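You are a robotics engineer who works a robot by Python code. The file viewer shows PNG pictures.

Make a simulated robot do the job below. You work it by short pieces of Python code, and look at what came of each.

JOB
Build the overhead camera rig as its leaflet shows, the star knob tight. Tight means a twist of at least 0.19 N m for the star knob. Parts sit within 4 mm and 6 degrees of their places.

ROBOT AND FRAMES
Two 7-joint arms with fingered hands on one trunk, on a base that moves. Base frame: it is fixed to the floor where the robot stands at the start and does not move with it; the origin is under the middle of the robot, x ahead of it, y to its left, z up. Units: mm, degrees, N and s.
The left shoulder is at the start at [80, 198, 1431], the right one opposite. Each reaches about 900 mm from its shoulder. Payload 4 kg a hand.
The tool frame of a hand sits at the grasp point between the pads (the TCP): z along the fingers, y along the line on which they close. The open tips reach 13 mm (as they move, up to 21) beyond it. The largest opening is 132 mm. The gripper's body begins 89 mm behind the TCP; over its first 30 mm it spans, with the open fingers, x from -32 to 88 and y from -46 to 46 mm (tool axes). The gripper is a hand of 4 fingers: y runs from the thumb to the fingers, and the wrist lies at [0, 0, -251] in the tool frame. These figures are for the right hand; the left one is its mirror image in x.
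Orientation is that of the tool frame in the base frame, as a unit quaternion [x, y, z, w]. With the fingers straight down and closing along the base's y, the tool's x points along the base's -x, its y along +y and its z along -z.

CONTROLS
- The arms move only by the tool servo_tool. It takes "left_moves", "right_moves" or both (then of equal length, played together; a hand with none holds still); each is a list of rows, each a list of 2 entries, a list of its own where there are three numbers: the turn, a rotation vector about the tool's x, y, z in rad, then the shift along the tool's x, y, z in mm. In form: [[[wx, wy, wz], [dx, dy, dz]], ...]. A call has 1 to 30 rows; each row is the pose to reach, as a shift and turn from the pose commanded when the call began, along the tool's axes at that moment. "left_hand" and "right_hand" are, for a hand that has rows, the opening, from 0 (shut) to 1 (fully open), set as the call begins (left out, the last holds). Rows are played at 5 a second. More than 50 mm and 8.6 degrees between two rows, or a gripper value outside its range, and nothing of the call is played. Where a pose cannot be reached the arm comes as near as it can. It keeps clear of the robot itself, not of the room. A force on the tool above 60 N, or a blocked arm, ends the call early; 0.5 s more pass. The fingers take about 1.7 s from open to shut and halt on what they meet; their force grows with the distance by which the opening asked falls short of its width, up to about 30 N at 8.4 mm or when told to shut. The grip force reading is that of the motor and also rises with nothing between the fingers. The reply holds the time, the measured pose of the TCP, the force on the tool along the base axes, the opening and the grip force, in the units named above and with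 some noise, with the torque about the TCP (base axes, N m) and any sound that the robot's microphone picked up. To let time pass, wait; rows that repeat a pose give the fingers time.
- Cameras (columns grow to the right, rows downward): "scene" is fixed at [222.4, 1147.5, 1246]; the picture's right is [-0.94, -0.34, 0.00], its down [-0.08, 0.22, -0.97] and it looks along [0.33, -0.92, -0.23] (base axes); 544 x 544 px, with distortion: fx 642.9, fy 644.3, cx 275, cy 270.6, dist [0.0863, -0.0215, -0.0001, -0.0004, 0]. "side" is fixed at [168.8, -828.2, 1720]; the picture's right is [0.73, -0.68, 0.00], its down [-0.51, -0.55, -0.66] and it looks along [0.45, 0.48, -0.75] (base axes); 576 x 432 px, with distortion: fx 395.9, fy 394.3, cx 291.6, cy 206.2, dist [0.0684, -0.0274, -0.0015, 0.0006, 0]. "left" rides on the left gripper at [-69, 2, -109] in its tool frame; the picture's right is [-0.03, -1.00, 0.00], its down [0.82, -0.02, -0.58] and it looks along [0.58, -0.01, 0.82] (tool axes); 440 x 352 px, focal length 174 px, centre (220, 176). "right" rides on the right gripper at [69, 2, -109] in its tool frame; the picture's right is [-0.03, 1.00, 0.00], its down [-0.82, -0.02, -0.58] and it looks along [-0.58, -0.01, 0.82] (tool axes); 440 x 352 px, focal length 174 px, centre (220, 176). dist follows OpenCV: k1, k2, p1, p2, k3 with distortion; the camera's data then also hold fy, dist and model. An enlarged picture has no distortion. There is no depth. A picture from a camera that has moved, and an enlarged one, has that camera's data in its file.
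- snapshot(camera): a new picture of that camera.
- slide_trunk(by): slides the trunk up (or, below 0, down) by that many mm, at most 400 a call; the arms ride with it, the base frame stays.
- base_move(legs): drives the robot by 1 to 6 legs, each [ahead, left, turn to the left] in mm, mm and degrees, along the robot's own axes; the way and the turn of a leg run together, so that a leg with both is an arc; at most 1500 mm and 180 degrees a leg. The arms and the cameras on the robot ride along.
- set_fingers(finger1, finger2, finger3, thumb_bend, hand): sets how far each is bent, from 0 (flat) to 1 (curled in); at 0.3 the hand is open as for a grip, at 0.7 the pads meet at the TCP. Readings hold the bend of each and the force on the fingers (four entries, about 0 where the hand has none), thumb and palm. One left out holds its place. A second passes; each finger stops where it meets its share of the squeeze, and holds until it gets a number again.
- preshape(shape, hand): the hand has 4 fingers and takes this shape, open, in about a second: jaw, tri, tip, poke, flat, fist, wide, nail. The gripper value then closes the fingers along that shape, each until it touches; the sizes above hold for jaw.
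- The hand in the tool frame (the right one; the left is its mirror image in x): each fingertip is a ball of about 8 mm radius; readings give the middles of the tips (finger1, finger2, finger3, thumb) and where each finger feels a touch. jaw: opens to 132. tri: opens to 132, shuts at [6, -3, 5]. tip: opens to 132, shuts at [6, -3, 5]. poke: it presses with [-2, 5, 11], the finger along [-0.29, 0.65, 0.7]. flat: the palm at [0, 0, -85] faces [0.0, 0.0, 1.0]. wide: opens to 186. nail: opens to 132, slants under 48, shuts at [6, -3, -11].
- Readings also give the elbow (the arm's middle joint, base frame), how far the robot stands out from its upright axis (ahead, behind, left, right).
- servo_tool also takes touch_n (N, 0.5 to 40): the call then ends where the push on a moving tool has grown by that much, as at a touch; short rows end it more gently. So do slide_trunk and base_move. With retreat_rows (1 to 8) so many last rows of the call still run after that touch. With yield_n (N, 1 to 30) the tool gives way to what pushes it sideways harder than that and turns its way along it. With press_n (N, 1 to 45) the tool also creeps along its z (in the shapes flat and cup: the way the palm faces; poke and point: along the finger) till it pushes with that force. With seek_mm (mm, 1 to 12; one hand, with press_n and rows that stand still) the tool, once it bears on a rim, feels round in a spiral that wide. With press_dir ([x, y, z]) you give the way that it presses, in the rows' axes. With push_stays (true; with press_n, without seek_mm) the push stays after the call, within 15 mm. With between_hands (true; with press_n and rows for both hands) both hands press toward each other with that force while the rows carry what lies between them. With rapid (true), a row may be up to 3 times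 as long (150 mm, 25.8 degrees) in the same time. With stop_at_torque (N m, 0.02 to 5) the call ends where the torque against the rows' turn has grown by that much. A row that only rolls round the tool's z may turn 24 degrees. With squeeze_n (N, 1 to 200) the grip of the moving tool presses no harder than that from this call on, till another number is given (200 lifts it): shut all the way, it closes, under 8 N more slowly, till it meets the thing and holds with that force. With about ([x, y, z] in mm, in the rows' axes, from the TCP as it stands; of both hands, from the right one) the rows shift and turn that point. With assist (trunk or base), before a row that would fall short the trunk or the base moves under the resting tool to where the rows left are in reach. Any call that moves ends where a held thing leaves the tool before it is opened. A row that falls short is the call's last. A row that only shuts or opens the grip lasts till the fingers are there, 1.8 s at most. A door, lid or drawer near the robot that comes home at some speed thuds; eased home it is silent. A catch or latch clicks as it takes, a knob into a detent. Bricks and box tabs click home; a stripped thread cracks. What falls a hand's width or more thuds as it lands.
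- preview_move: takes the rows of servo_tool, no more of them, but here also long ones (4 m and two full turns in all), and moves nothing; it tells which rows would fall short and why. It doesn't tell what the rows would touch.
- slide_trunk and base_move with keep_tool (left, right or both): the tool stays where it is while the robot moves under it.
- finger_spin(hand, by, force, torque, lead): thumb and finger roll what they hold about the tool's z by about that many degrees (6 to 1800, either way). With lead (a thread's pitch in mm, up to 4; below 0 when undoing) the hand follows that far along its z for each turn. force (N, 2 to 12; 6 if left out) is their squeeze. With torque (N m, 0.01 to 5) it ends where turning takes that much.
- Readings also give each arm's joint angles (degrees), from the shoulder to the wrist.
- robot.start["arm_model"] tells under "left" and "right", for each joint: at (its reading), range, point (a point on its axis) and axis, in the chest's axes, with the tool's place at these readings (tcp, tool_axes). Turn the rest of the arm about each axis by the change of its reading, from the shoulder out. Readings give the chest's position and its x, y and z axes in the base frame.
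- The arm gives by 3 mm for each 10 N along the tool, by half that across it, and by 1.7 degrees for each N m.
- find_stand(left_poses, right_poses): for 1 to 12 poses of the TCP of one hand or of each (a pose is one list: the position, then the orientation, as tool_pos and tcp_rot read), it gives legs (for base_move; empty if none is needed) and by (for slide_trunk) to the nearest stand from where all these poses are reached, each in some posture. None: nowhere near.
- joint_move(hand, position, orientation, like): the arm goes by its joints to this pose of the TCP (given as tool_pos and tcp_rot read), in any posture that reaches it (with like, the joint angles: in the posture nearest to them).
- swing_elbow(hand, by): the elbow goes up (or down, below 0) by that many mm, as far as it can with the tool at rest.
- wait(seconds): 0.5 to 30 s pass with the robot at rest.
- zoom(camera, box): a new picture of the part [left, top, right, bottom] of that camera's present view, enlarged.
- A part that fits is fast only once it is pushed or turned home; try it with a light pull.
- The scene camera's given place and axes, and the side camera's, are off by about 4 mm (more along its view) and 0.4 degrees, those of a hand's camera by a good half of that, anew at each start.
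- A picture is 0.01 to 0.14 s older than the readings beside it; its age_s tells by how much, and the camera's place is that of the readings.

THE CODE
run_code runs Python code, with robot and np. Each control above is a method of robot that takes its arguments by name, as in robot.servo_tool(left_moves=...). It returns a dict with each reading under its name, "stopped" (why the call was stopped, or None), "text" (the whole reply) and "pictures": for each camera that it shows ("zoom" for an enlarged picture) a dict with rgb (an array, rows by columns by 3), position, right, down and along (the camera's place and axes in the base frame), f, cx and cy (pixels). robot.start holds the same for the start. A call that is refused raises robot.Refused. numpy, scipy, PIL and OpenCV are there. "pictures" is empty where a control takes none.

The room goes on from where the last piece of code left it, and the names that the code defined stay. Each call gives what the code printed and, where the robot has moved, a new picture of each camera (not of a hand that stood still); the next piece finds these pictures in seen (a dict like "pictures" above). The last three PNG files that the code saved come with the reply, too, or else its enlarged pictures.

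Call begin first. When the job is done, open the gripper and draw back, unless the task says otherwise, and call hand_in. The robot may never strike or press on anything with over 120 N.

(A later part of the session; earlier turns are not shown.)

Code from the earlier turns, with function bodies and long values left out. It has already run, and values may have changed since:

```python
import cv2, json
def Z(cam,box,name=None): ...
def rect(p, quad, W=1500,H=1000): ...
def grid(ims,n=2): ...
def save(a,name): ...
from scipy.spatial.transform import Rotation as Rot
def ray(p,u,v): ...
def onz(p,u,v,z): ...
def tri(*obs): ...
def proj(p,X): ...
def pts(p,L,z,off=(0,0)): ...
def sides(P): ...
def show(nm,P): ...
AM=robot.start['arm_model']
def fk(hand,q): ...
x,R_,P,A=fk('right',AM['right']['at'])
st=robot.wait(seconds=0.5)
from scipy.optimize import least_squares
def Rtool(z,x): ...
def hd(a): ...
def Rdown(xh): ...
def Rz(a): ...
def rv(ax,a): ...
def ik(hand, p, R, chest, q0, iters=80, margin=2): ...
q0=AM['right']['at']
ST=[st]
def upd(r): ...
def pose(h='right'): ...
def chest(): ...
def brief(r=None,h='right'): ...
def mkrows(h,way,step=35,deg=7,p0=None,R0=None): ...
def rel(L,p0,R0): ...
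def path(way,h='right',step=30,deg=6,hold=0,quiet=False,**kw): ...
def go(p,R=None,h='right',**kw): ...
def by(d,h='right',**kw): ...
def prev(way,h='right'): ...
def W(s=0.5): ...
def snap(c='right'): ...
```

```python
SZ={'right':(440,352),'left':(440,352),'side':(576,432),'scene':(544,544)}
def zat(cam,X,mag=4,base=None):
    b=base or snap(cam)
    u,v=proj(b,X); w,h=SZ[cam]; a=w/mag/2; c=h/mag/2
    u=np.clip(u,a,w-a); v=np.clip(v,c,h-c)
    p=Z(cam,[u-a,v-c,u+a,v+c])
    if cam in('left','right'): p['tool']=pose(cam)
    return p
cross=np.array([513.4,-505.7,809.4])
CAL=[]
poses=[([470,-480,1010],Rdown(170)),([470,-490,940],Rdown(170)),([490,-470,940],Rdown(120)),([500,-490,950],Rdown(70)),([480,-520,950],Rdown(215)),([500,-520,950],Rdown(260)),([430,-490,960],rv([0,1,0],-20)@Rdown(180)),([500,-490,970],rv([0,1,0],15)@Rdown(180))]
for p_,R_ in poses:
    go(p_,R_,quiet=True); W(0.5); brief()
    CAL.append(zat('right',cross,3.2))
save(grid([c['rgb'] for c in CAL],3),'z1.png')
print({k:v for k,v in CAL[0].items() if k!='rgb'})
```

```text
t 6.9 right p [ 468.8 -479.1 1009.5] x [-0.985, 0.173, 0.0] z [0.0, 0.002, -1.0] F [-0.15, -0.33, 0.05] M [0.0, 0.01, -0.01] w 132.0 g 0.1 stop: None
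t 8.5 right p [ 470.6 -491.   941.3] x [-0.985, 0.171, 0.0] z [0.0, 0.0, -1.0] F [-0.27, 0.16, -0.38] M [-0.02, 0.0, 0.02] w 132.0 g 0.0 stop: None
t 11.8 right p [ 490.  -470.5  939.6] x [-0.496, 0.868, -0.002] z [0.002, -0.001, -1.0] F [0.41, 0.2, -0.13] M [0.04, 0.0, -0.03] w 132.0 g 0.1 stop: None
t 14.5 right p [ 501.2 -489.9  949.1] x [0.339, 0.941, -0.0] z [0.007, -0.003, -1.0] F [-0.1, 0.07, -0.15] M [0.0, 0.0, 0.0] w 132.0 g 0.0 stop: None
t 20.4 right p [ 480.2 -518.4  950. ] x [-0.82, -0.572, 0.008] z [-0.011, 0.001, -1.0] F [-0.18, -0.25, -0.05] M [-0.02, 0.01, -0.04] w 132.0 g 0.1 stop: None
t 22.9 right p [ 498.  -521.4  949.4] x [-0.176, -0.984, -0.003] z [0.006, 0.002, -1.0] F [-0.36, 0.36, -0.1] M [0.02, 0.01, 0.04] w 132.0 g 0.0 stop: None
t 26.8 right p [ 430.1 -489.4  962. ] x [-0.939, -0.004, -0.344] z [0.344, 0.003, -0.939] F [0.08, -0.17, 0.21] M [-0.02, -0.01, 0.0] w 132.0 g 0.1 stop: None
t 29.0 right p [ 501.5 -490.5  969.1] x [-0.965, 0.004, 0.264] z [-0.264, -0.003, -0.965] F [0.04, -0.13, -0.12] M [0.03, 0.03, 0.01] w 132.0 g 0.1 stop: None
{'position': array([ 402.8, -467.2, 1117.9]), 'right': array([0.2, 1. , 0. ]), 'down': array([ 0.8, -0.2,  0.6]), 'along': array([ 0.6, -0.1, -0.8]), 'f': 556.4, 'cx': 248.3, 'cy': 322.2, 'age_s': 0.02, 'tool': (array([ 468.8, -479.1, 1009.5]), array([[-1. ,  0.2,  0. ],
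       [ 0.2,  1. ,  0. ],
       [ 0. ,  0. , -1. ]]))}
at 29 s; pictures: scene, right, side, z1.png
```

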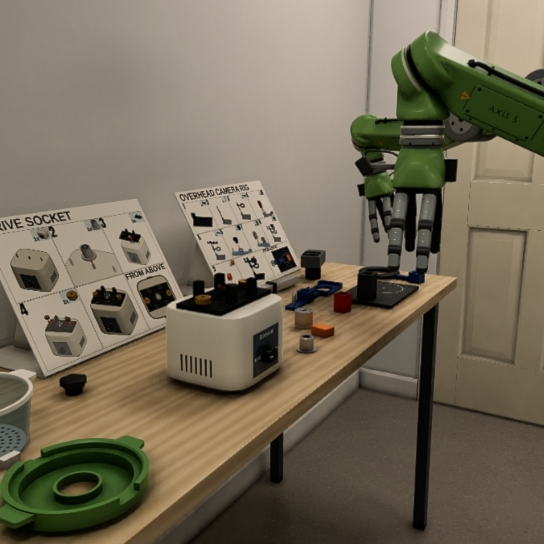

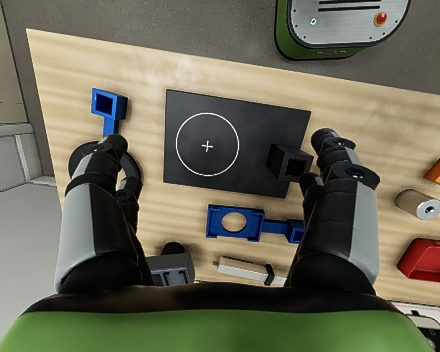

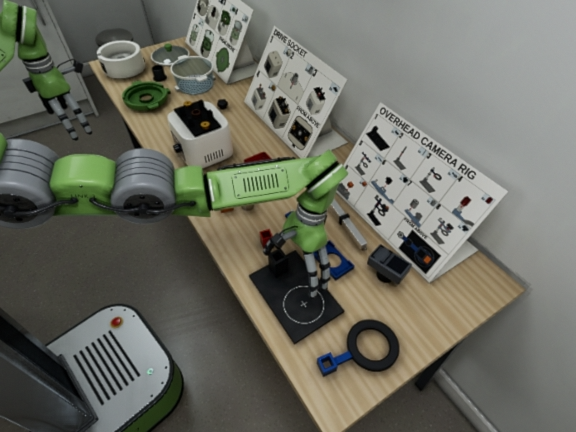

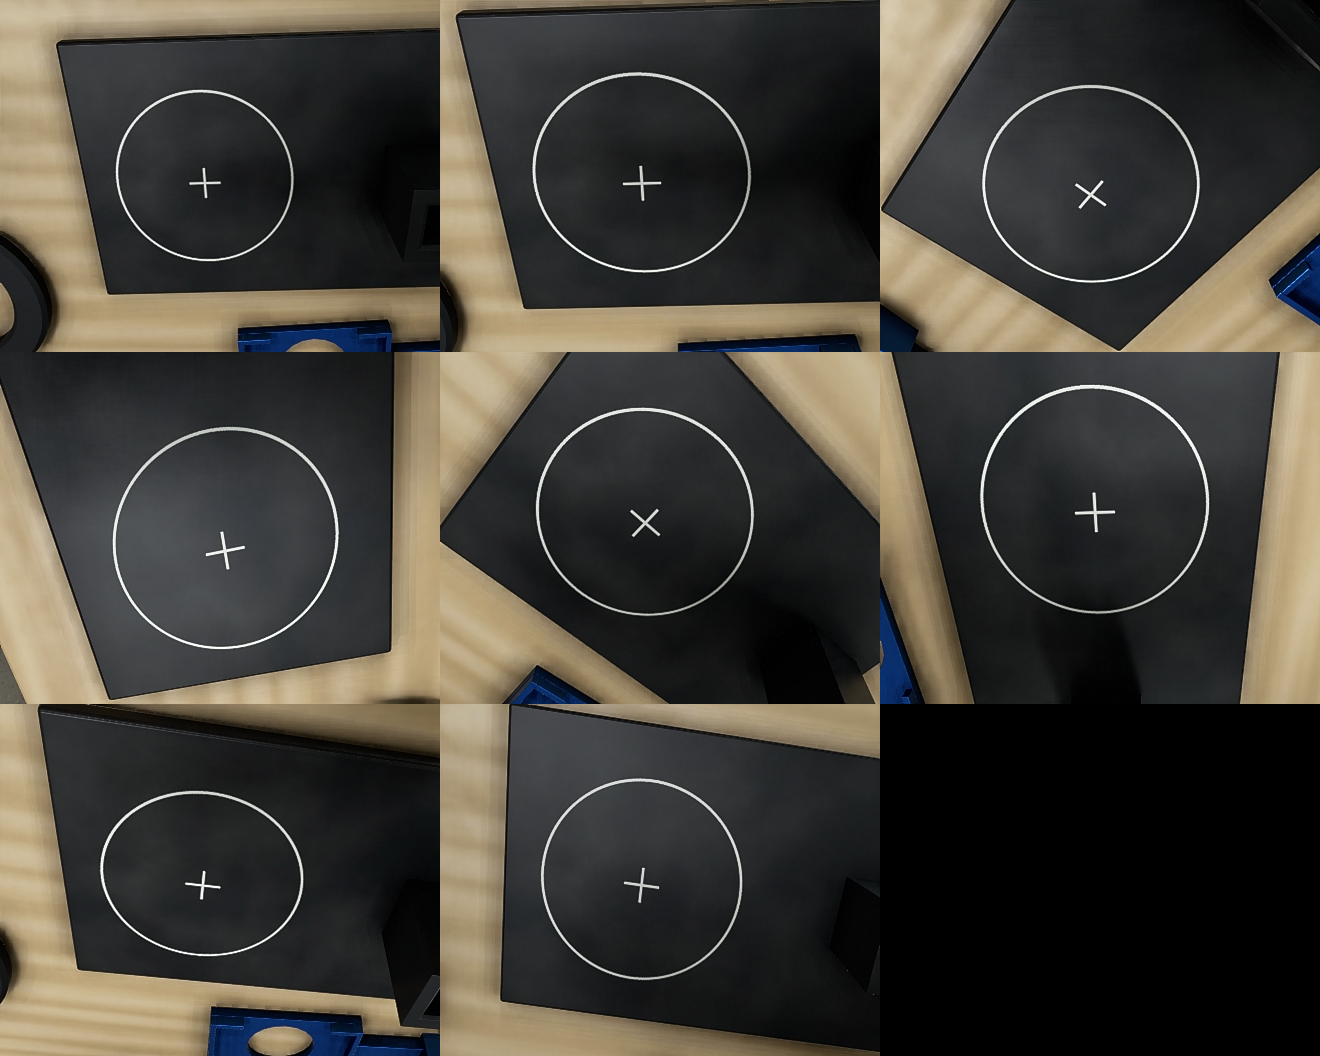

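```python
def circpts(p,c,r,n=72):
    g=p['rgb'].astype(float).min(2); out=[]
    from scipy.ndimage import map_coordinates
    for a in np.arange(n)*360/n:
        rs=np.linspace(r-9,r+9,91)
        uv=np.array([proj(p,c+k*hd(a)) for k in rs])
        if uv.min()<1 or uv[:,0].max()>438 or uv[:,1].max()>350: continue
        I=map_coordinates(g,[uv[:,1],uv[:,0]],order=1)
        if I.max()-np.median(I)<60: continue
        w=np.clip(I-(I.max()+np.median(I))/2,0,None)
        out.append((uv*w[:,None]).sum(0)/w.sum())
    return np.array(out)
OB=[circpts(p,cross,49) for p in CAL]; print([len(o) for o in OB])
def corr(p,x):
    B=np.column_stack([p['right'],p['down'],p['along']]); q=dict(p)
    q['position']=np.array(p['position'])+B@x[:3]
    B2=B@Rot.from_rotvec(np.radians(x[3:6])).as_matrix()
    q['right'],q['down'],q['along']=B2.T; return q
def res(x,per=False):
    o=[]
    for p,ob in zip(CAL,OB):
        q=corr(p,x[:6]); P=np.array([onz(q,u,v,x[8]) for u,v in ob])
        o.append(np.linalg.norm(P[:,:2]-x[6:8],axis=1)-x[9])
    if per: return o
    return np.r_[np.concatenate(o)/0.3/4, x[:3]/2.5, x[3:6]/0.25]
s=least_squares(res,np.r_[np.zeros(6),cross,49]); print(np.round(s.x,2).tolist()); print([round(float(np.sqrt((o**2).mean())),2) for o in res(s.x,True)])
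print(np.round(np.sqrt(np.diag(np.linalg.inv(s.jac.T@s.jac))),2).tolist())
CX={'right':s.x[:6].copy(),'left':np.zeros(6)}
print([float(c['position'][0]) for c in CAL], CAL[0]['right'].tolist())
for c in CAL[:8]:
    p_,R_=c['tool']; print(np.round(R_.T@(c['position']-p_),2).tolist(), np.round(R_.T@c['along'],4).tolist())
```

```text
[60, 61, 59, 57, 72, 72, 60, 60]
[0.34, 0.17, 0.36, 0.37, -0.04, 0.15, 513.33, -514.36, 810.04, 50.2]
[0.26, 0.27, 0.26, 0.41, 0.37, 0.49, 0.29, 0.44]
[0.78, 0.68, 1.39, 0.14, 0.17, 0.19, 0.14, 0.15, 0.55, 0.31]
[402.8, 403.0, 458.4, 525.9, 423.2, 484.9, 328.4, 464.7] [0.196, 0.9806, 0.0003]
[67.08, 0.49, -108.39] [-0.5783, -0.0146, 0.8157]
[68.78, 0.92, -108.4] [-0.5774, -0.0127, 0.8163]
[68.28, 2.83, -107.92] [-0.5781, -0.0159, 0.8158]
[68.28, 2.47, -110.3] [-0.5766, -0.0154, 0.8169]
[70.89, 0.08, -109.61] [-0.579, -0.0163, 0.8152]
[71.34, -0.11, -110.34] [-0.5779, -0.013, 0.816]
[68.47, 0.64, -108.63] [-0.5777, -0.0153, 0.816]
[67.95, -0.38, -109.04] [-0.5785, -0.0143, 0.8155]
at 29 s; pictures: none, as the robot has not moved
```

```python
mp=np.mean([c['tool'][1].T@(c['position']-c['tool'][0]) for c in CAL],0)
mB=np.mean([c['tool'][1].T@np.column_stack([c['right'],c['down'],c['along']]) for c in CAL],0)
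print(mp,np.round(mB,4).tolist())
def fromtool(c):
    q=dict(c); p_,R_=c['tool']; q['position']=p_+R_@mp; q['right'],q['down'],q['along']=(R_@mB).T; return q
def fit(CC):
    def res(x,per=False):
        o=[]
        for p,ob in zip(CC,OB):
            q=corr(p,x[:6]); P=np.array([onz(q,u,v,x[8]) for u,v in ob])
            o.append(np.linalg.norm(P[:,:2]-x[6:8],axis=1)-x[9])
        if per: return o
        return np.r_[np.concatenate(o)/0.3/4, x[:3]/2.5, x[3:6]/0.25]
    s=least_squares(res,np.r_[np.zeros(6),cross,49]); print(np.round(s.x,2).tolist()); print([round(float(np.sqrt((o**2).mean())),2) for o in res(s.x,True)])
    return s.x
x1=fit([fromtool(c) for c in CAL])
x2=fit(CAL)
# per-view centre
for c,ob in zip(CAL,OB):
    out=[]
    for q,x in ((corr(fromtool(c),x1[:6]),x1),(corr(c,x2[:6]),x2)):
        P=np.array([onz(q,u,v,x[8]) for u,v in ob])
        s=least_squares(lambda y:np.linalg.norm(P[:,:2]-y[:2],axis=1)-y[2],[513,-514,50]); out.append(np.round(s.x,2).tolist()+[round(float(np.std(s.fun)),2)])
    print(out)
for i in range(4):
    W(0.5); b=snap(); p_,R_=pose(); print(p_, b['position'], np.round(R_.T@(b['position']-p_),2).tolist())
```

```text
[  68.9    0.9 -109.1] [[-0.0252, -0.8157, -0.578], [0.9997, -0.0205, -0.0147], [0.0002, -0.5781, 0.8159]]
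[1.86, -3.3, 4.53, -0.11, -0.1, -0.36, 512.11, -512.64, 812.43, 48.92]
[0.36, 0.5, 0.32, 0.21, 0.64, 0.49, 0.23, 0.26]
[0.34, 0.17, 0.36, 0.37, -0.04, 0.15, 513.33, -514.36, 810.04, 50.2]
[0.26, 0.27, 0.26, 0.41, 0.37, 0.49, 0.29, 0.44]
[[511.71, -512.54, 49.06, 0.09], [513.36, -514.33, 49.96, 0.09]]
[[512.29, -513.42, 49.12, 0.12], [513.24, -514.06, 50.25, 0.14]]
[[511.7, -512.69, 48.89, 0.1], [513.27, -513.97, 50.04, 0.13]]
[[512.24, -512.77, 48.83, 0.09], [512.87, -514.58, 50.45, 0.13]]
[[512.32, -511.78, 48.79, 0.1], [513.18, -513.88, 50.23, 0.08]]
[[512.29, -513.18, 48.71, 0.12], [513.38, -515.02, 50.3, 0.12]]
[[512.12, -512.62, 49.12, 0.12], [513.53, -514.06, 50.14, 0.15]]
[[512.25, -512.5, 49.07, 0.11], [513.71, -514.89, 50.23, 0.12]]
[ 501.1 -490.6  969.4] [ 464.2 -490.3 1092.5] [68.05, -0.38, -109.01]
[ 501.  -490.5  968.9] [ 462.9 -490.  1092.4] [69.32, -0.19, -109.08]
[ 501.2 -490.5  968.9] [ 463.1 -490.  1092.4] [69.32, -0.19, -109.08]
[ 501.2 -490.5  968.8] [ 463.1 -490.  1092.3] [69.32, -0.19, -109.08]
at 31 s; pictures: scene, side
```

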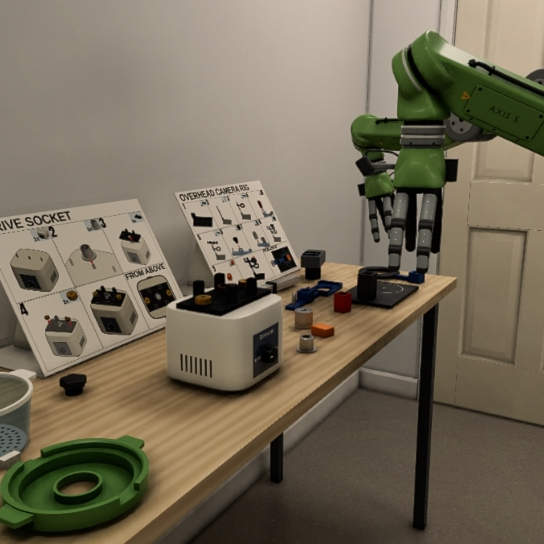

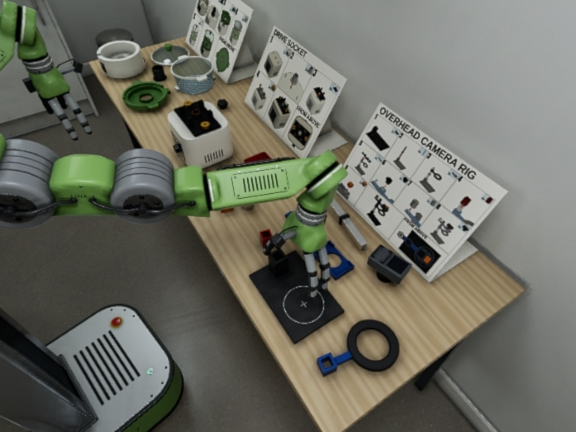

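```python
CX['right']=np.array([0.34,0.17,0.36,0.37,-0.04,0.15])
def zat(cam,X,mag=4,base=None):
    b=base or snap(cam)
    u,v=proj(b,X); w,h=SZ[cam]; a=w/mag/2; c=h/mag/2
    u=np.clip(u,a,w-a); v=np.clip(v,c,h-c)
    p=Z(cam,[u-a,v-c,u+a,v+c])
    if cam in('left','right'):
        p=corr(p,CX[cam]); p['tool']=pose(cam)
    elif cam in CX: p=corr(p,CX[cam])
    return p
go([450,-260,1040],Rdown(180))
r=upd(robot.base_move(legs=[[190,-180,-10]])); print(r['text'])
```

```text
t 33.9 right p [ 448.4 -259.1 1040. ] x [-1.0, 0.0, -0.004] z [0.004, 0.002, -1.0] F [0.4, 0.4, 0.9] M [0.01, 0.0, 0.0] w 132.0 g 0.1 stop: None
   >> right joints allow a turn about the tool's z of: [220.0, -140.0]
time: 36.4
left_tool_pos: [545.1, -34.4, 1057.8]
left_tcp_rot: [0.087, 0.996, -0.002, 0.0]
left_force: [0.0, 0.3, 0.7]
left_moment: [0.02, -0.02, 0.0]
left_width: 131.7
left_finger_force: 0.1
left_shape: jaw
left_bend: [0.3, 0.3, 0.3, 0.3]
left_finger forces: [0.0, 0.1, 0.0, 0.0, 0.1, 0.0]
left_fingertips: [[-18.2, 74.4, 5.1], [17.9, 74.3, 4.5], [18.0, -75.0, 5.0], [-18.1, -73.4, 5.8]]
left_joint angles: [5.9, -60.6, 89.4, 86.0, 116.1, 152.8, -159.9]
left_elbow: [252.3, -10.7, 1215.7]
right_tool_pos: [570.3, -529.7, 1039.6]
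right_tcp_rot: [0.087, 0.996, 0.002, 0.001]
right_force: [0.0, 0.8, 0.0]
right_moment: [0.0, 0.0, -0.01]
right_width: 132.0
right_finger_force: 0.1
right_shape: jaw
right_bend: [0.3, 0.3, 0.3, 0.3]
right_finger forces: [0.1, 0.1, 0.0, 0.0, 0.1, 0.0]
right_fingertips: [[17.8, 74.0, 4.8], [-18.4, 73.8, 5.1], [-18.3, -74.2, 5.3], [17.6, -74.6, 4.5]]
right_joint angles: [9.8, -30.3, 86.0, 55.3, 56.9, -143.6, -42.9]
right_elbow: [284.9, -427.1, 1216.5]
trunk travel left (down, up): [-836.0, 4.0]
robot x, y, heading: [173.5, -190.2, -9.9]
stands out: [511.0, 275.0, 305.0, 345.0]
chest position: [174.0, -196.7, 1426.1]
chest axes: [[0.9847, -0.1741, -0.0024], [0.1741, 0.9847, 0.0013], [0.0021, -0.0017, 1.0]]
at 36 s; pictures: scene, right, left, side
```

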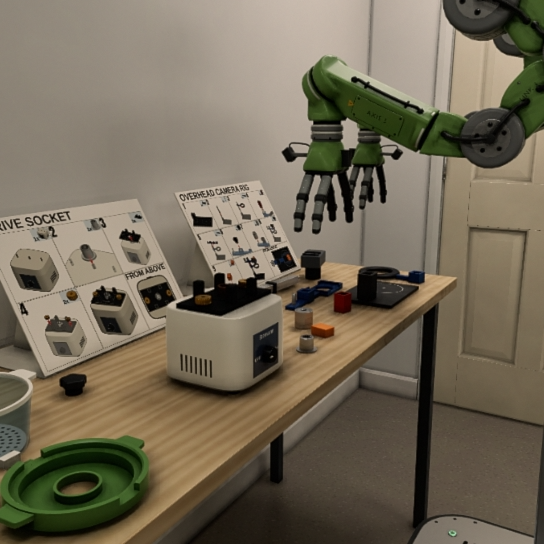

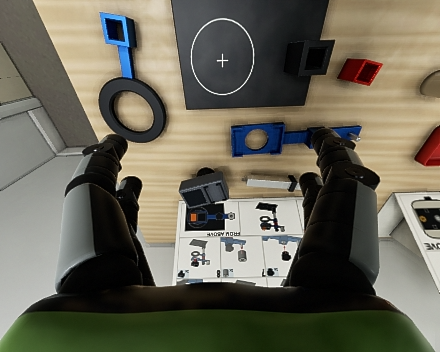

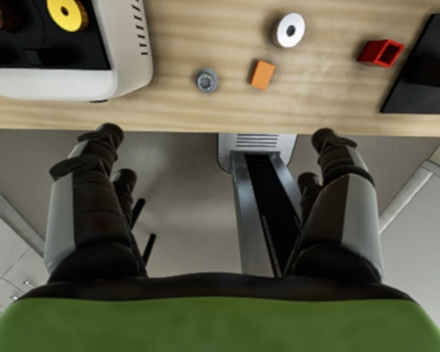

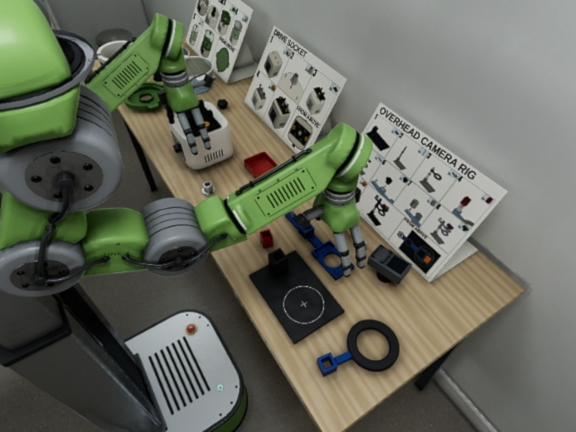

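```python
cross=np.array([513.3,-514.4,810.0])
def checkcross():
    p=zat('right',cross,3); ob=circpts(p,cross,50); P=np.array([onz(p,u,v,810) for u,v in ob])
    s=least_squares(lambda y:np.linalg.norm(P[:,:2]-y[:2],axis=1)-y[2],[513,-514,50]); print('circle',np.round(s.x,2).tolist(),len(ob)); return s.x
checkcross()
go([660,-450,1010],rv(hd(80),-25)@Rdown(170)); W()
b=snap()
save(b['rgb'][::-1,::-1].copy(),'z1.png')
```

```text
circle [512.28, -514.09, 50.43] 72
t 38.0 right p [ 658.9 -449.2 1011.4] x [-0.891, 0.16, -0.426] z [0.418, -0.081, -0.905] F [0.3, 0.2, -0.9] M [0.0, -0.02, 0.01] w 132.0 g 0.2 stop: None
   >> right joints allow a turn about the tool's z of: [230.0, -120.0]
at 38 s; pictures: scene, right, side, z1.png
```

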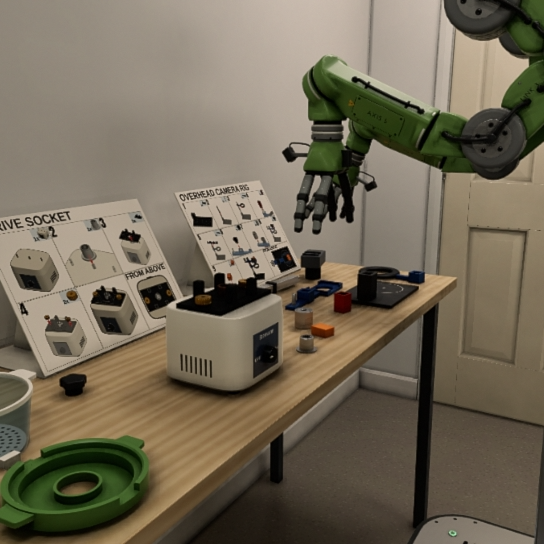

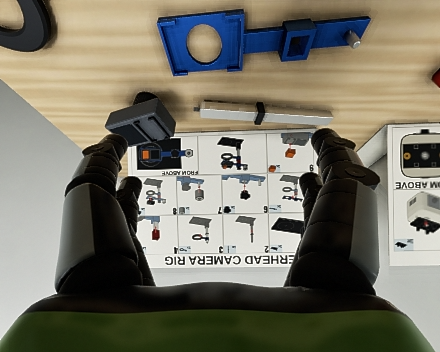

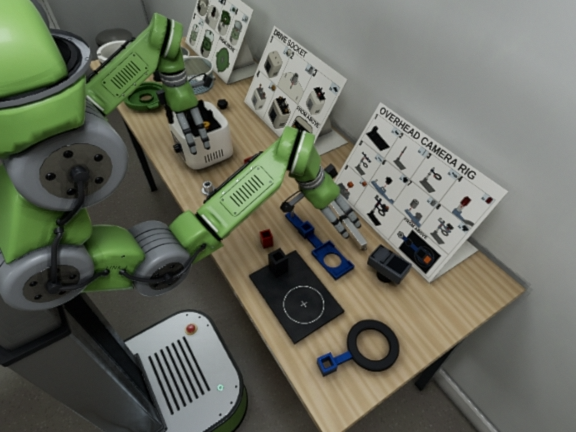

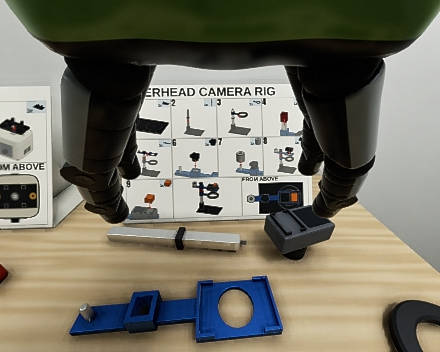

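```python
ims=[]
for c in [(290,153),(230,153),(165,155),(245,193),(180,193),(205,232)]:
    p=Z('right',[c[0]-37,c[1]-29.6,c[0]+37,c[1]+29.6]); ims.append(p['rgb'][::-1,::-1])
save(grid(ims,3),'z1.png')
V={}
V['cam1']=zat('right',[730,-597,860],4)
V['col1']=zat('right',[810,-320,815],4.5)
V['col2']=zat('right',[770,-450,815],4.5)
V['boom1']=zat('right',[660,-470,810],3.5)
V['boom2']=zat('right',[683,-320,820],3.5)
save(grid([V[k]['rgb'] for k in V],3),'z2.png')
```

```text
at 38 s; pictures: z1.png, z2.png
```

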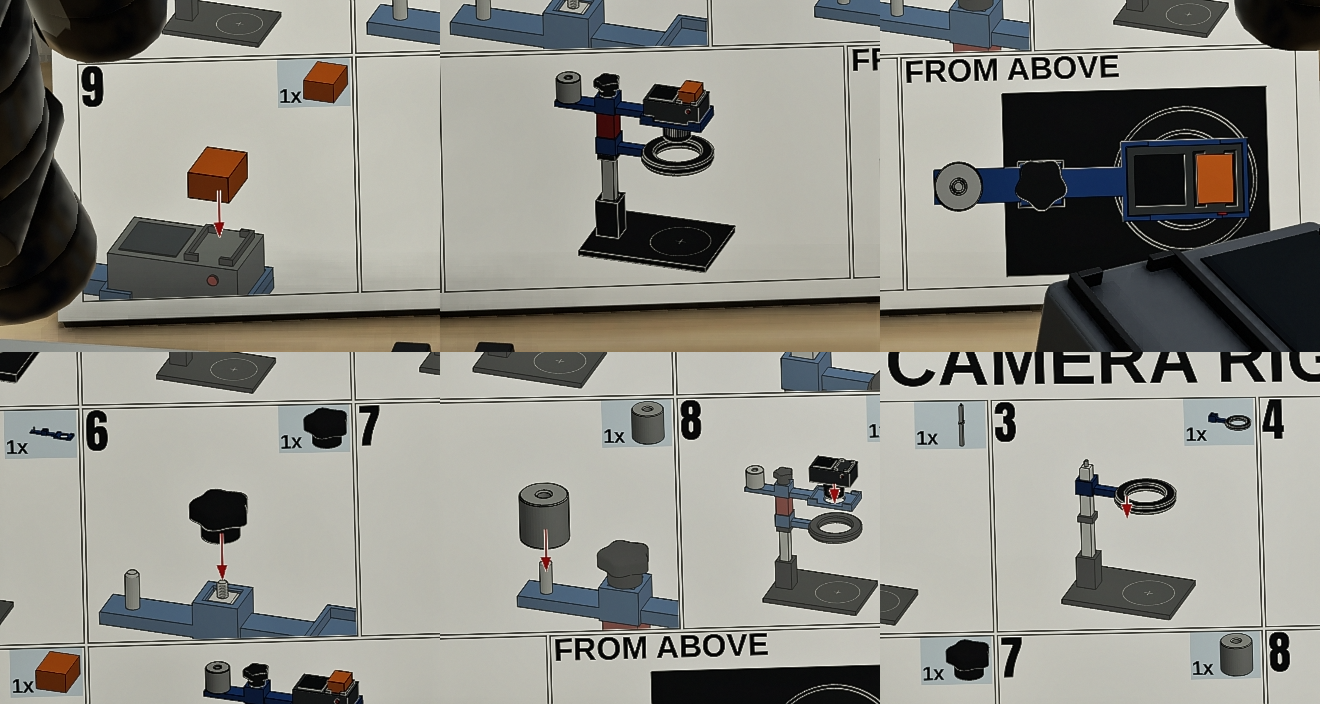

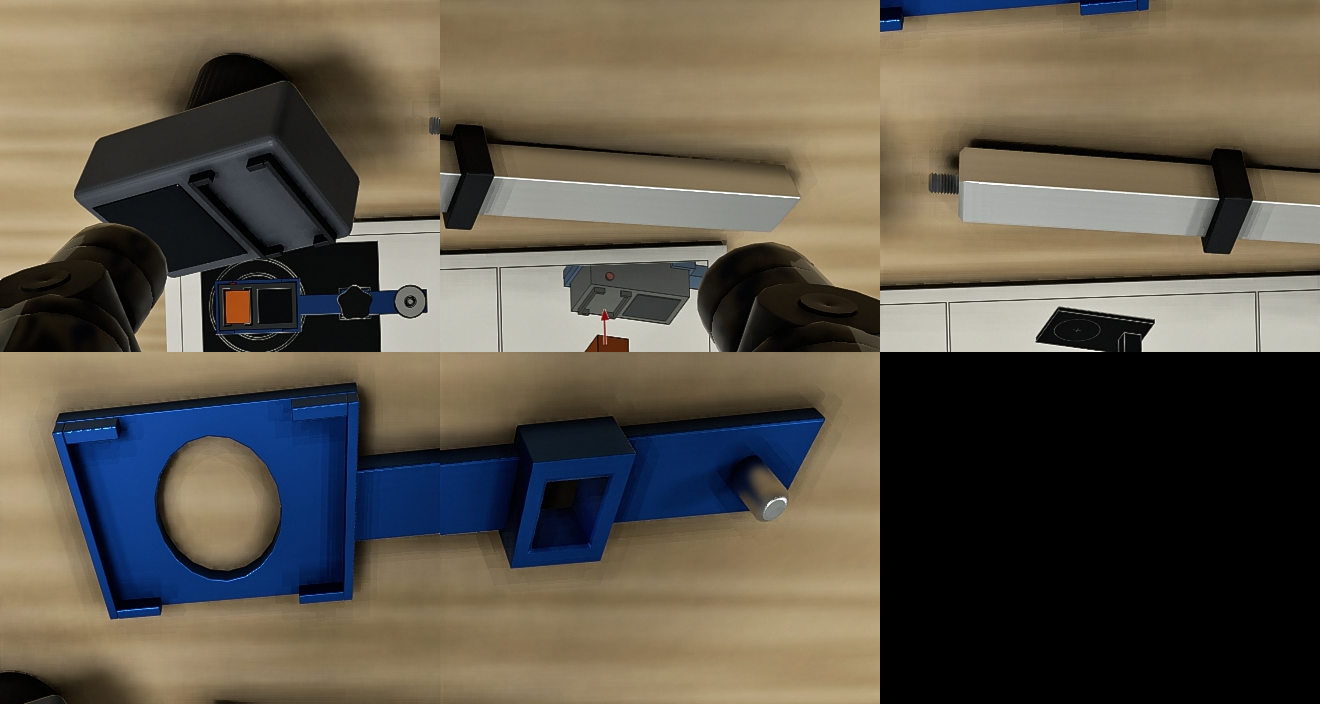

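```python
go([700,-400,1010],Rdown(170))
r=upd(robot.slide_trunk(by=-90)); brief()
go([740,-385,930],Rdown(170)); W()
V['col3']=zat('right',[810,-320,815],3.2)
V['col4']=zat('right',[770,-450,815],3.2)
def big(p,k=2): return cv2.resize(p['rgb'],None,fx=k,fy=k,interpolation=cv2.INTER_CUBIC)
save(grid([big(V[k],1.5) for k in ['col3','col4']],2),'z2.png')
```

```text
t 40.1 right p [ 700.1 -397.5 1009.9] x [-0.985, 0.173, -0.0] z [-0.0, -0.004, -1.0] F [0.1, 1.0, 0.5] M [0.03, 0.03, -0.03] w 132.0 g 0.1 stop: None
   >> right joints allow a turn about the tool's z of: [210.0, -150.0]
t 41.6 right p [ 700.9 -399.3  920.1] x [-0.985, 0.173, -0.0] z [-0.0, -0.002, -1.0] F [0.0, 0.4, 0.3] M [0.02, -0.01, 0.03] w 132.0 g 0.1 stop: None
t 42.5 right p [ 740.1 -384.   928.5] x [-0.985, 0.173, 0.004] z [-0.004, -0.004, -1.0] F [0.1, -0.2, -0.5] M [-0.02, 0.01, 0.0] w 132.0 g 0.0 stop: None
   >> right joints allow a turn about the tool's z of: [210.0, -150.0]
at 43 s; pictures: scene, right, left, side, z2.png
```

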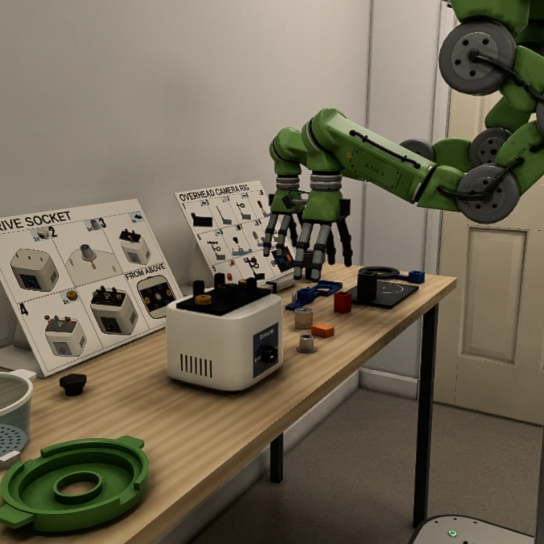

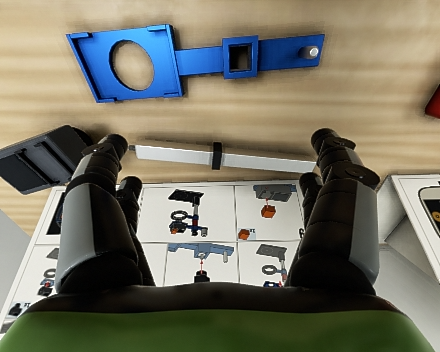

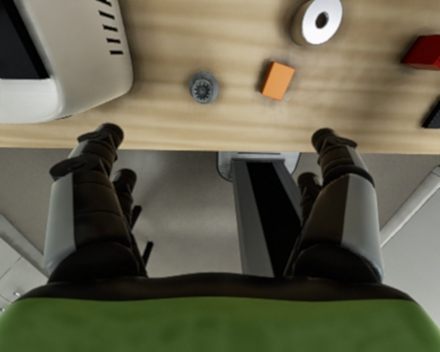

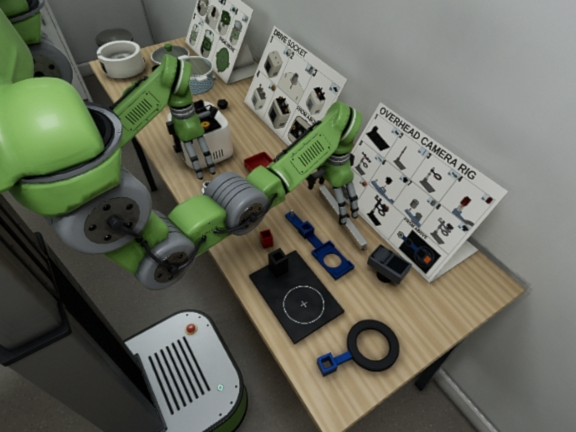

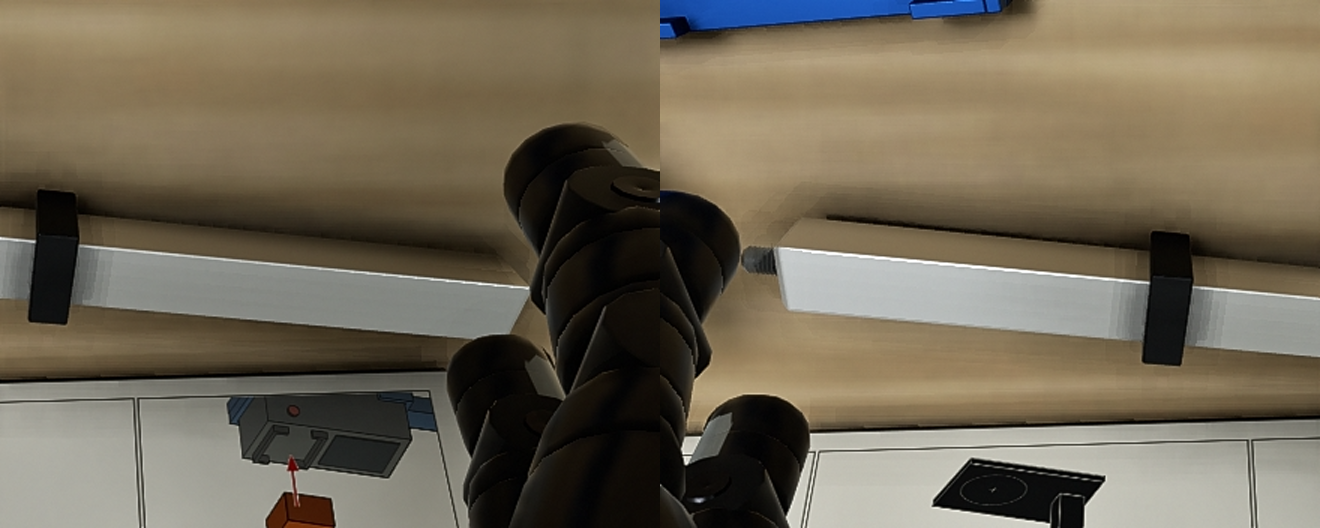

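```python
by([0,0,60],'left')
def B(x,y,k=1.5,ox=0,oy=0): return ((x-ox+0.5)/k-0.5,(y-oy+0.5)/k-0.5)
print('bot near',tri((V['col1'],800-440,198),(V['col3'],*B(529,290))))
print('top near',tri((V['col2'],962-880,181),(V['col4'],*B(780,247,ox=660))))
print('top far',tri((V['col2'],963-880,221),(V['col4'],*B(789,310,ox=660))))
print('collar near top-side',tri((V['col2'],1223-880,196),(V['col4'],*B(1150,276,ox=660))))
print('collar near bot-side',tri((V['col2'],1253-880,198),(V['col4'],*B(1192,279,ox=660))))
print('collar far top-side',tri((V['col2'],1202-880,251),(V['col4'],*B(1143,362,ox=660))))
print('collar near base',tri((V['col2'],1214-880,149),(V['col4'],*B(1152,232,ox=660))))
print('stud tip',tri((V['col2'],929-880,183),(V['col4'],*B(743,260,ox=660))))
print('leaflet corner',tri((V['col1'],724-440,244),(V['col3'],*B(443,373))))
print([onz(V['col4'],*B(u,v,ox=660),803) for u,v in [(830,430),(1310,416)]])
print(onz(V['col1'],776-440,231,821),onz(V['col1'],800-440,198,821))
```

```text
t 43.9 left p [ 545.1  -31.7 1000.2] x [-0.985, 0.173, -0.005] z [0.003, -0.006, -1.0] F [0.6, 0.0, 0.4] M [0.01, -0.01, 0.0] w 131.7 g 0.0 stop: None
   >> left hand out of reach, approached as far as the arm can: row 2 (row 2: joint 3, 6 at its end (1 is at the shoulder); short by 9.0 mm and 0.0 degrees)
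   >> left joints allow a turn about the tool's z of: [0.0, -340.0]
bot near (array([ 822. , -265.3,  826. ]), array([0.6, 0.6]))
top near (array([ 747.4, -500. ,  827.8]), array([1.1, 1.1]))
top far (array([ 764.9, -505.1,  829.8]), array([0.8, 0.8]))
collar near top-side (array([ 773.5, -402.1,  831.6]), array([0.2, 0.2]))
collar near bot-side (array([ 776. , -390.8,  832.8]), array([0.1, 0.1]))
collar far top-side (array([ 801. , -410.7,  830.8]), array([0.7, 0.7]))
collar near base (array([ 772.7, -402.3,  804.4]), array([0.4, 0.4]))
stud tip (array([ 750.7, -515.3,  821.7]), array([0.5, 0.5]))
leaflet corner (array([ 857. , -283.4,  814.5]), array([1.1, 1.1]))
[array([ 823.2, -529.7,  803. ]), array([ 850.7, -363.7,  803. ])]
[ 845.5 -265.3  821. ] [ 827.2 -261.4  821. ]
at 44 s; pictures: scene, left, side
```

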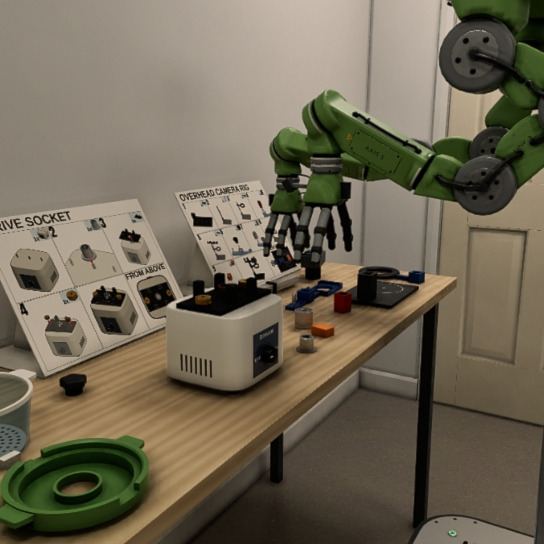

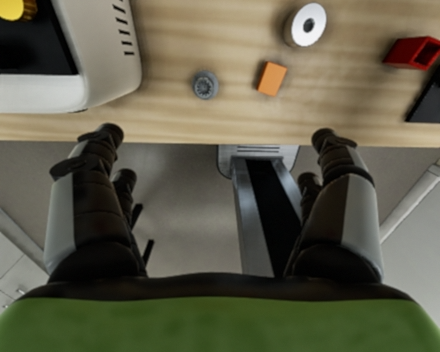

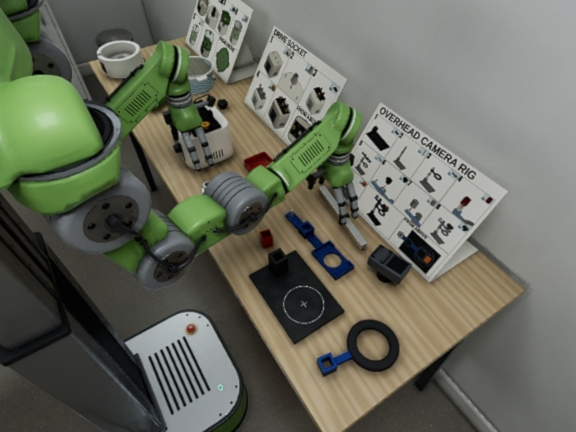

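```python
def brel(x,y,z):
    c=chest(); return np.array([c[0],c[1],0])+Rz(c[3])@np.array([x,y,z])
way=[(brel(350,200,1000),Rdown(170)),(brel(280,400,980),Rdown(200)),(brel(110,500,950),Rdown(250)),(brel(100,450,720),Rdown(250))]
print([w[0] for w in way]); prev(way,'left')
```

```text
[array([ 554. ,  -57.9, 1000. ]), array([519.8, 151.3, 980. ]), array([369.8, 279.3, 950. ]), array([351.3, 231.8, 720. ])]
left hand would fall short: row 2, 3, 4, 5, 6, 7, 8, 9, 10 (row 2: the arm would meet the robot's body; short by 43.0 mm and 6.0 degrees; another posture of the arm reaches the last pose; with assist the robot looks for a place from which the rows are in reach)
left fingertips at the last pose, as now bent (base frame): [[288.0, 273.0, 713.0], [275.0, 239.0, 713.0], [415.0, 189.0, 714.0], [427.0, 222.0, 714.0]]
at 44 s; pictures: scene, side
```

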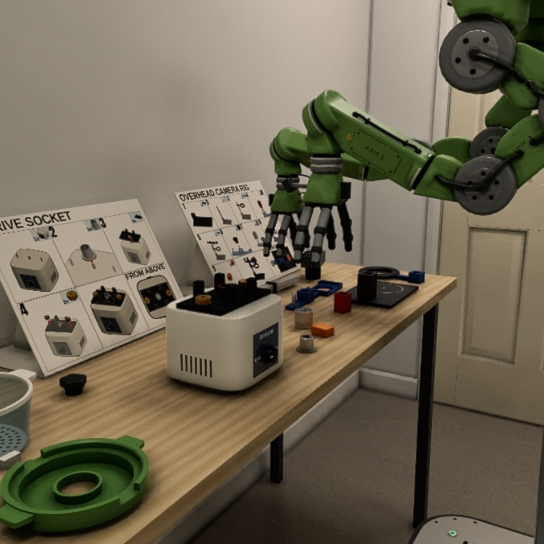

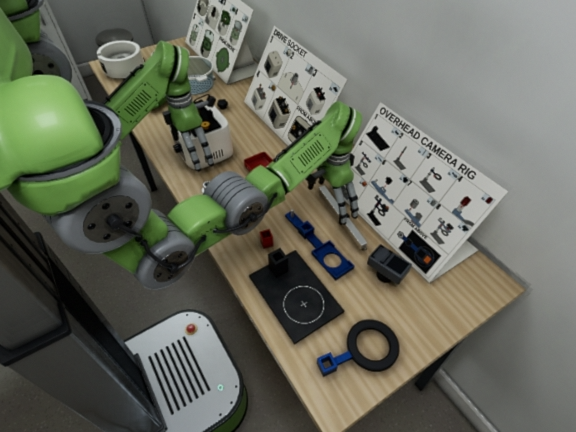

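```python
r=upd(robot.slide_trunk(by=90)); brief(h='left')
def arc(a,r,z): return (brel(78+r*np.cos(np.radians(a)),198+r*np.sin(np.radians(a)),z),Rdown(170+a))
way=[arc(5,380,1070),arc(30,380,1070),arc(55,380,1070),arc(80,380,1040),arc(85,330,760)]
print([w[0] for w in way]); prev(way,'left')
```

```text
t 45.5 left p [ 544.5  -32.7 1087.8] x [-0.985, 0.173, -0.005] z [0.003, -0.006, -1.0] F [-0.1, -0.1, -0.3] M [-0.01, -0.03, -0.01] w 131.7 g 0.0 stop: None
[array([ 663.9,  -45.1, 1070. ]), array([ 642.5,  118. , 1070. ]), array([ 554.2,  256.8, 1070. ]), array([ 415.5,  345.2, 1040. ]), array([370.9, 306.9, 760. ])]
every row is in reach
left fingertips at the last pose, as now bent (base frame): [[305.0, 344.0, 755.0], [296.0, 309.0, 755.0], [439.0, 271.0, 756.0], [448.0, 305.0, 756.0]]
at 46 s; pictures: scene, right, left, side
```

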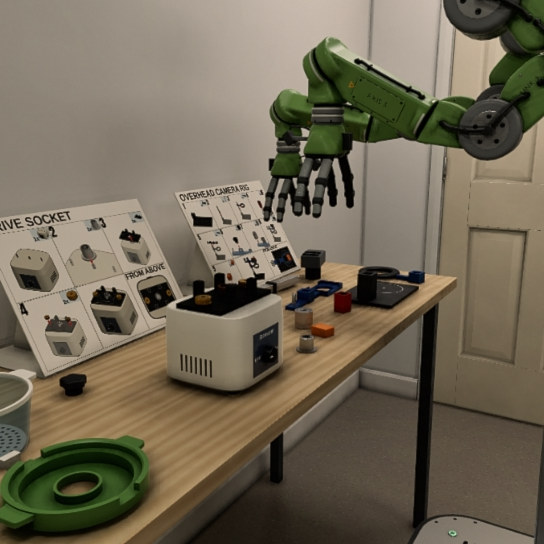

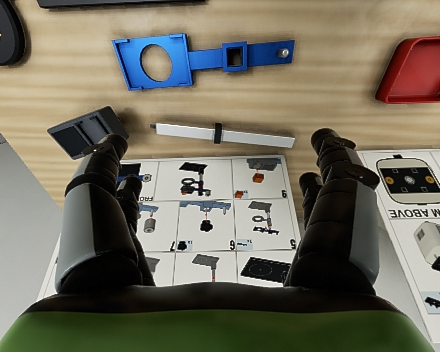

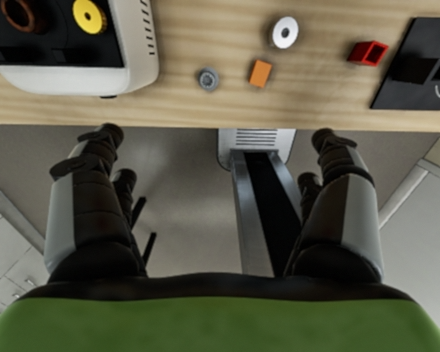

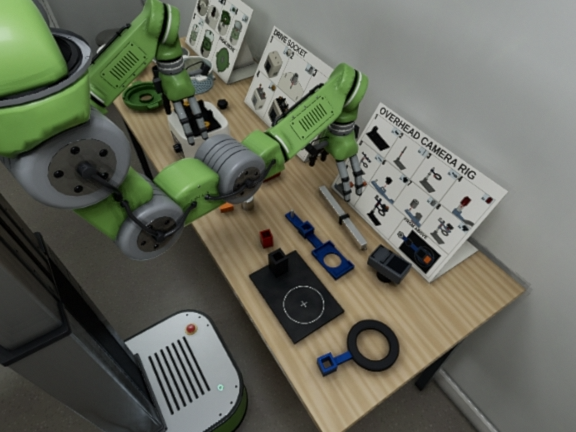

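```python
path(way,'left')
r=go([745,-385,990],Rdown(252),right_hand=0.28); W(1); brief(); print(ST[0]['right_fingertips'],ST[0]['right_bend'],ST[0]['right_joint angles'])
```

```text
t 53.6 left p [371.5 307.9 761.9] x [-0.261, -0.965, 0.004] z [0.004, -0.005, -1.0] F [0.3, -0.9, 0.4] M [0.0, 0.0, 0.04] w 131.7 g 0.2 stop: None
   >> left joints allow a turn about the tool's z of: [50.0, -290.0]
t 57.5 right p [ 744.5 -388.2  989.4] x [-0.306, -0.952, -0.004] z [-0.004, 0.005, -1.0] F [0.0, 0.3, -0.6] M [-0.01, 0.01, -0.01] w 34.9 g 0.0 stop: None
   >> right joints allow a turn about the tool's z of: [300.0, -60.0]
t 58.5 right p [ 744.4 -388.2  989.4] x [-0.306, -0.952, -0.004] z [-0.004, 0.005, -1.0] F [0.19, 0.27, -0.19] M [0.01, 0.01, 0.02] w 34.9 g 0.2 stop: None
[[18.4, 26.5, 6.1], [-17.5, 26.7, 6.0], [-17.7, -26.0, 7.1], [17.6, -26.4, 6.8]] [0.59, 0.59, 0.59, 0.59] [-11.4, 19.9, 40.6, 40.4, 44.7, -126.0, -116.3]
at 59 s; pictures: scene, right, left, side
```

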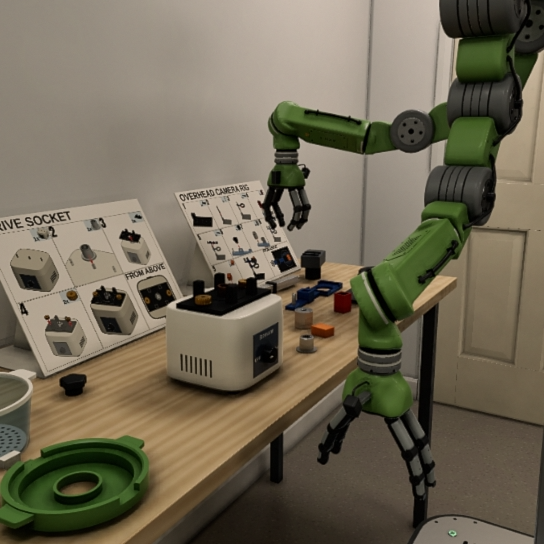

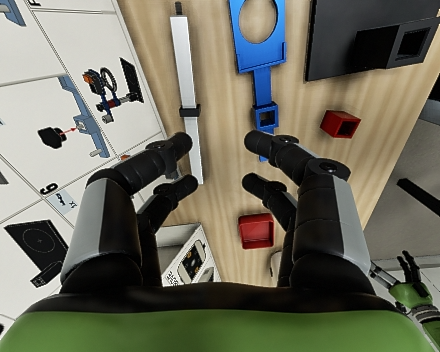

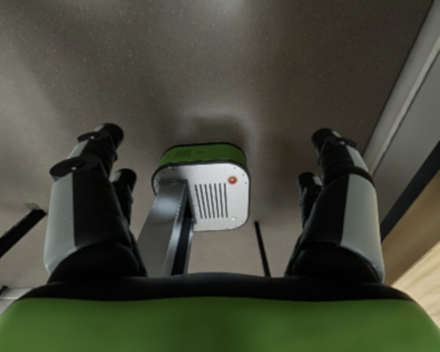

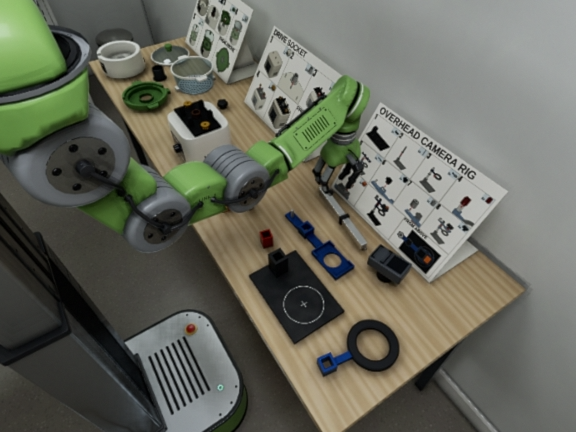

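```python
path([arc(103,330,760)],'left')
P0=robot.start['pictures']
print(tri((P0['scene'],174.5,192.5),(P0['side'],381,102)), tri((P0['scene'],260.5,180.5),(P0['side'],508,192)))
p_,R_=pose()
a=zat('scene',p_+[0,0,50],4.5); save(a['rgb'],'z1.png'); HV=a
print([proj(a,p_+R_@np.array(t)) for t in ST[0]['right_fingertips']])
```

```text
t 59.8 left p [266.5 314.5 759.5] x [0.058, -0.998, -0.008] z [0.005, 0.009, -1.0] F [0.5, 0.4, -0.5] M [0.03, -0.03, 0.0] w 131.7 g 0.0 stop: None
   >> left joints allow a turn about the tool's z of: [50.0, -290.0]
(array([1013.8, -296. , 1064.6]), array([0.1, 0.1])) (array([ 942.2, -708.8, 1062. ]), array([1.3, 1.3]))
[array([328.5, 370.1]), array([291.2, 377.9]), array([215.9, 371.1]), array([252.9, 362.9])]
at 60 s; pictures: scene, left, side, z1.png
```

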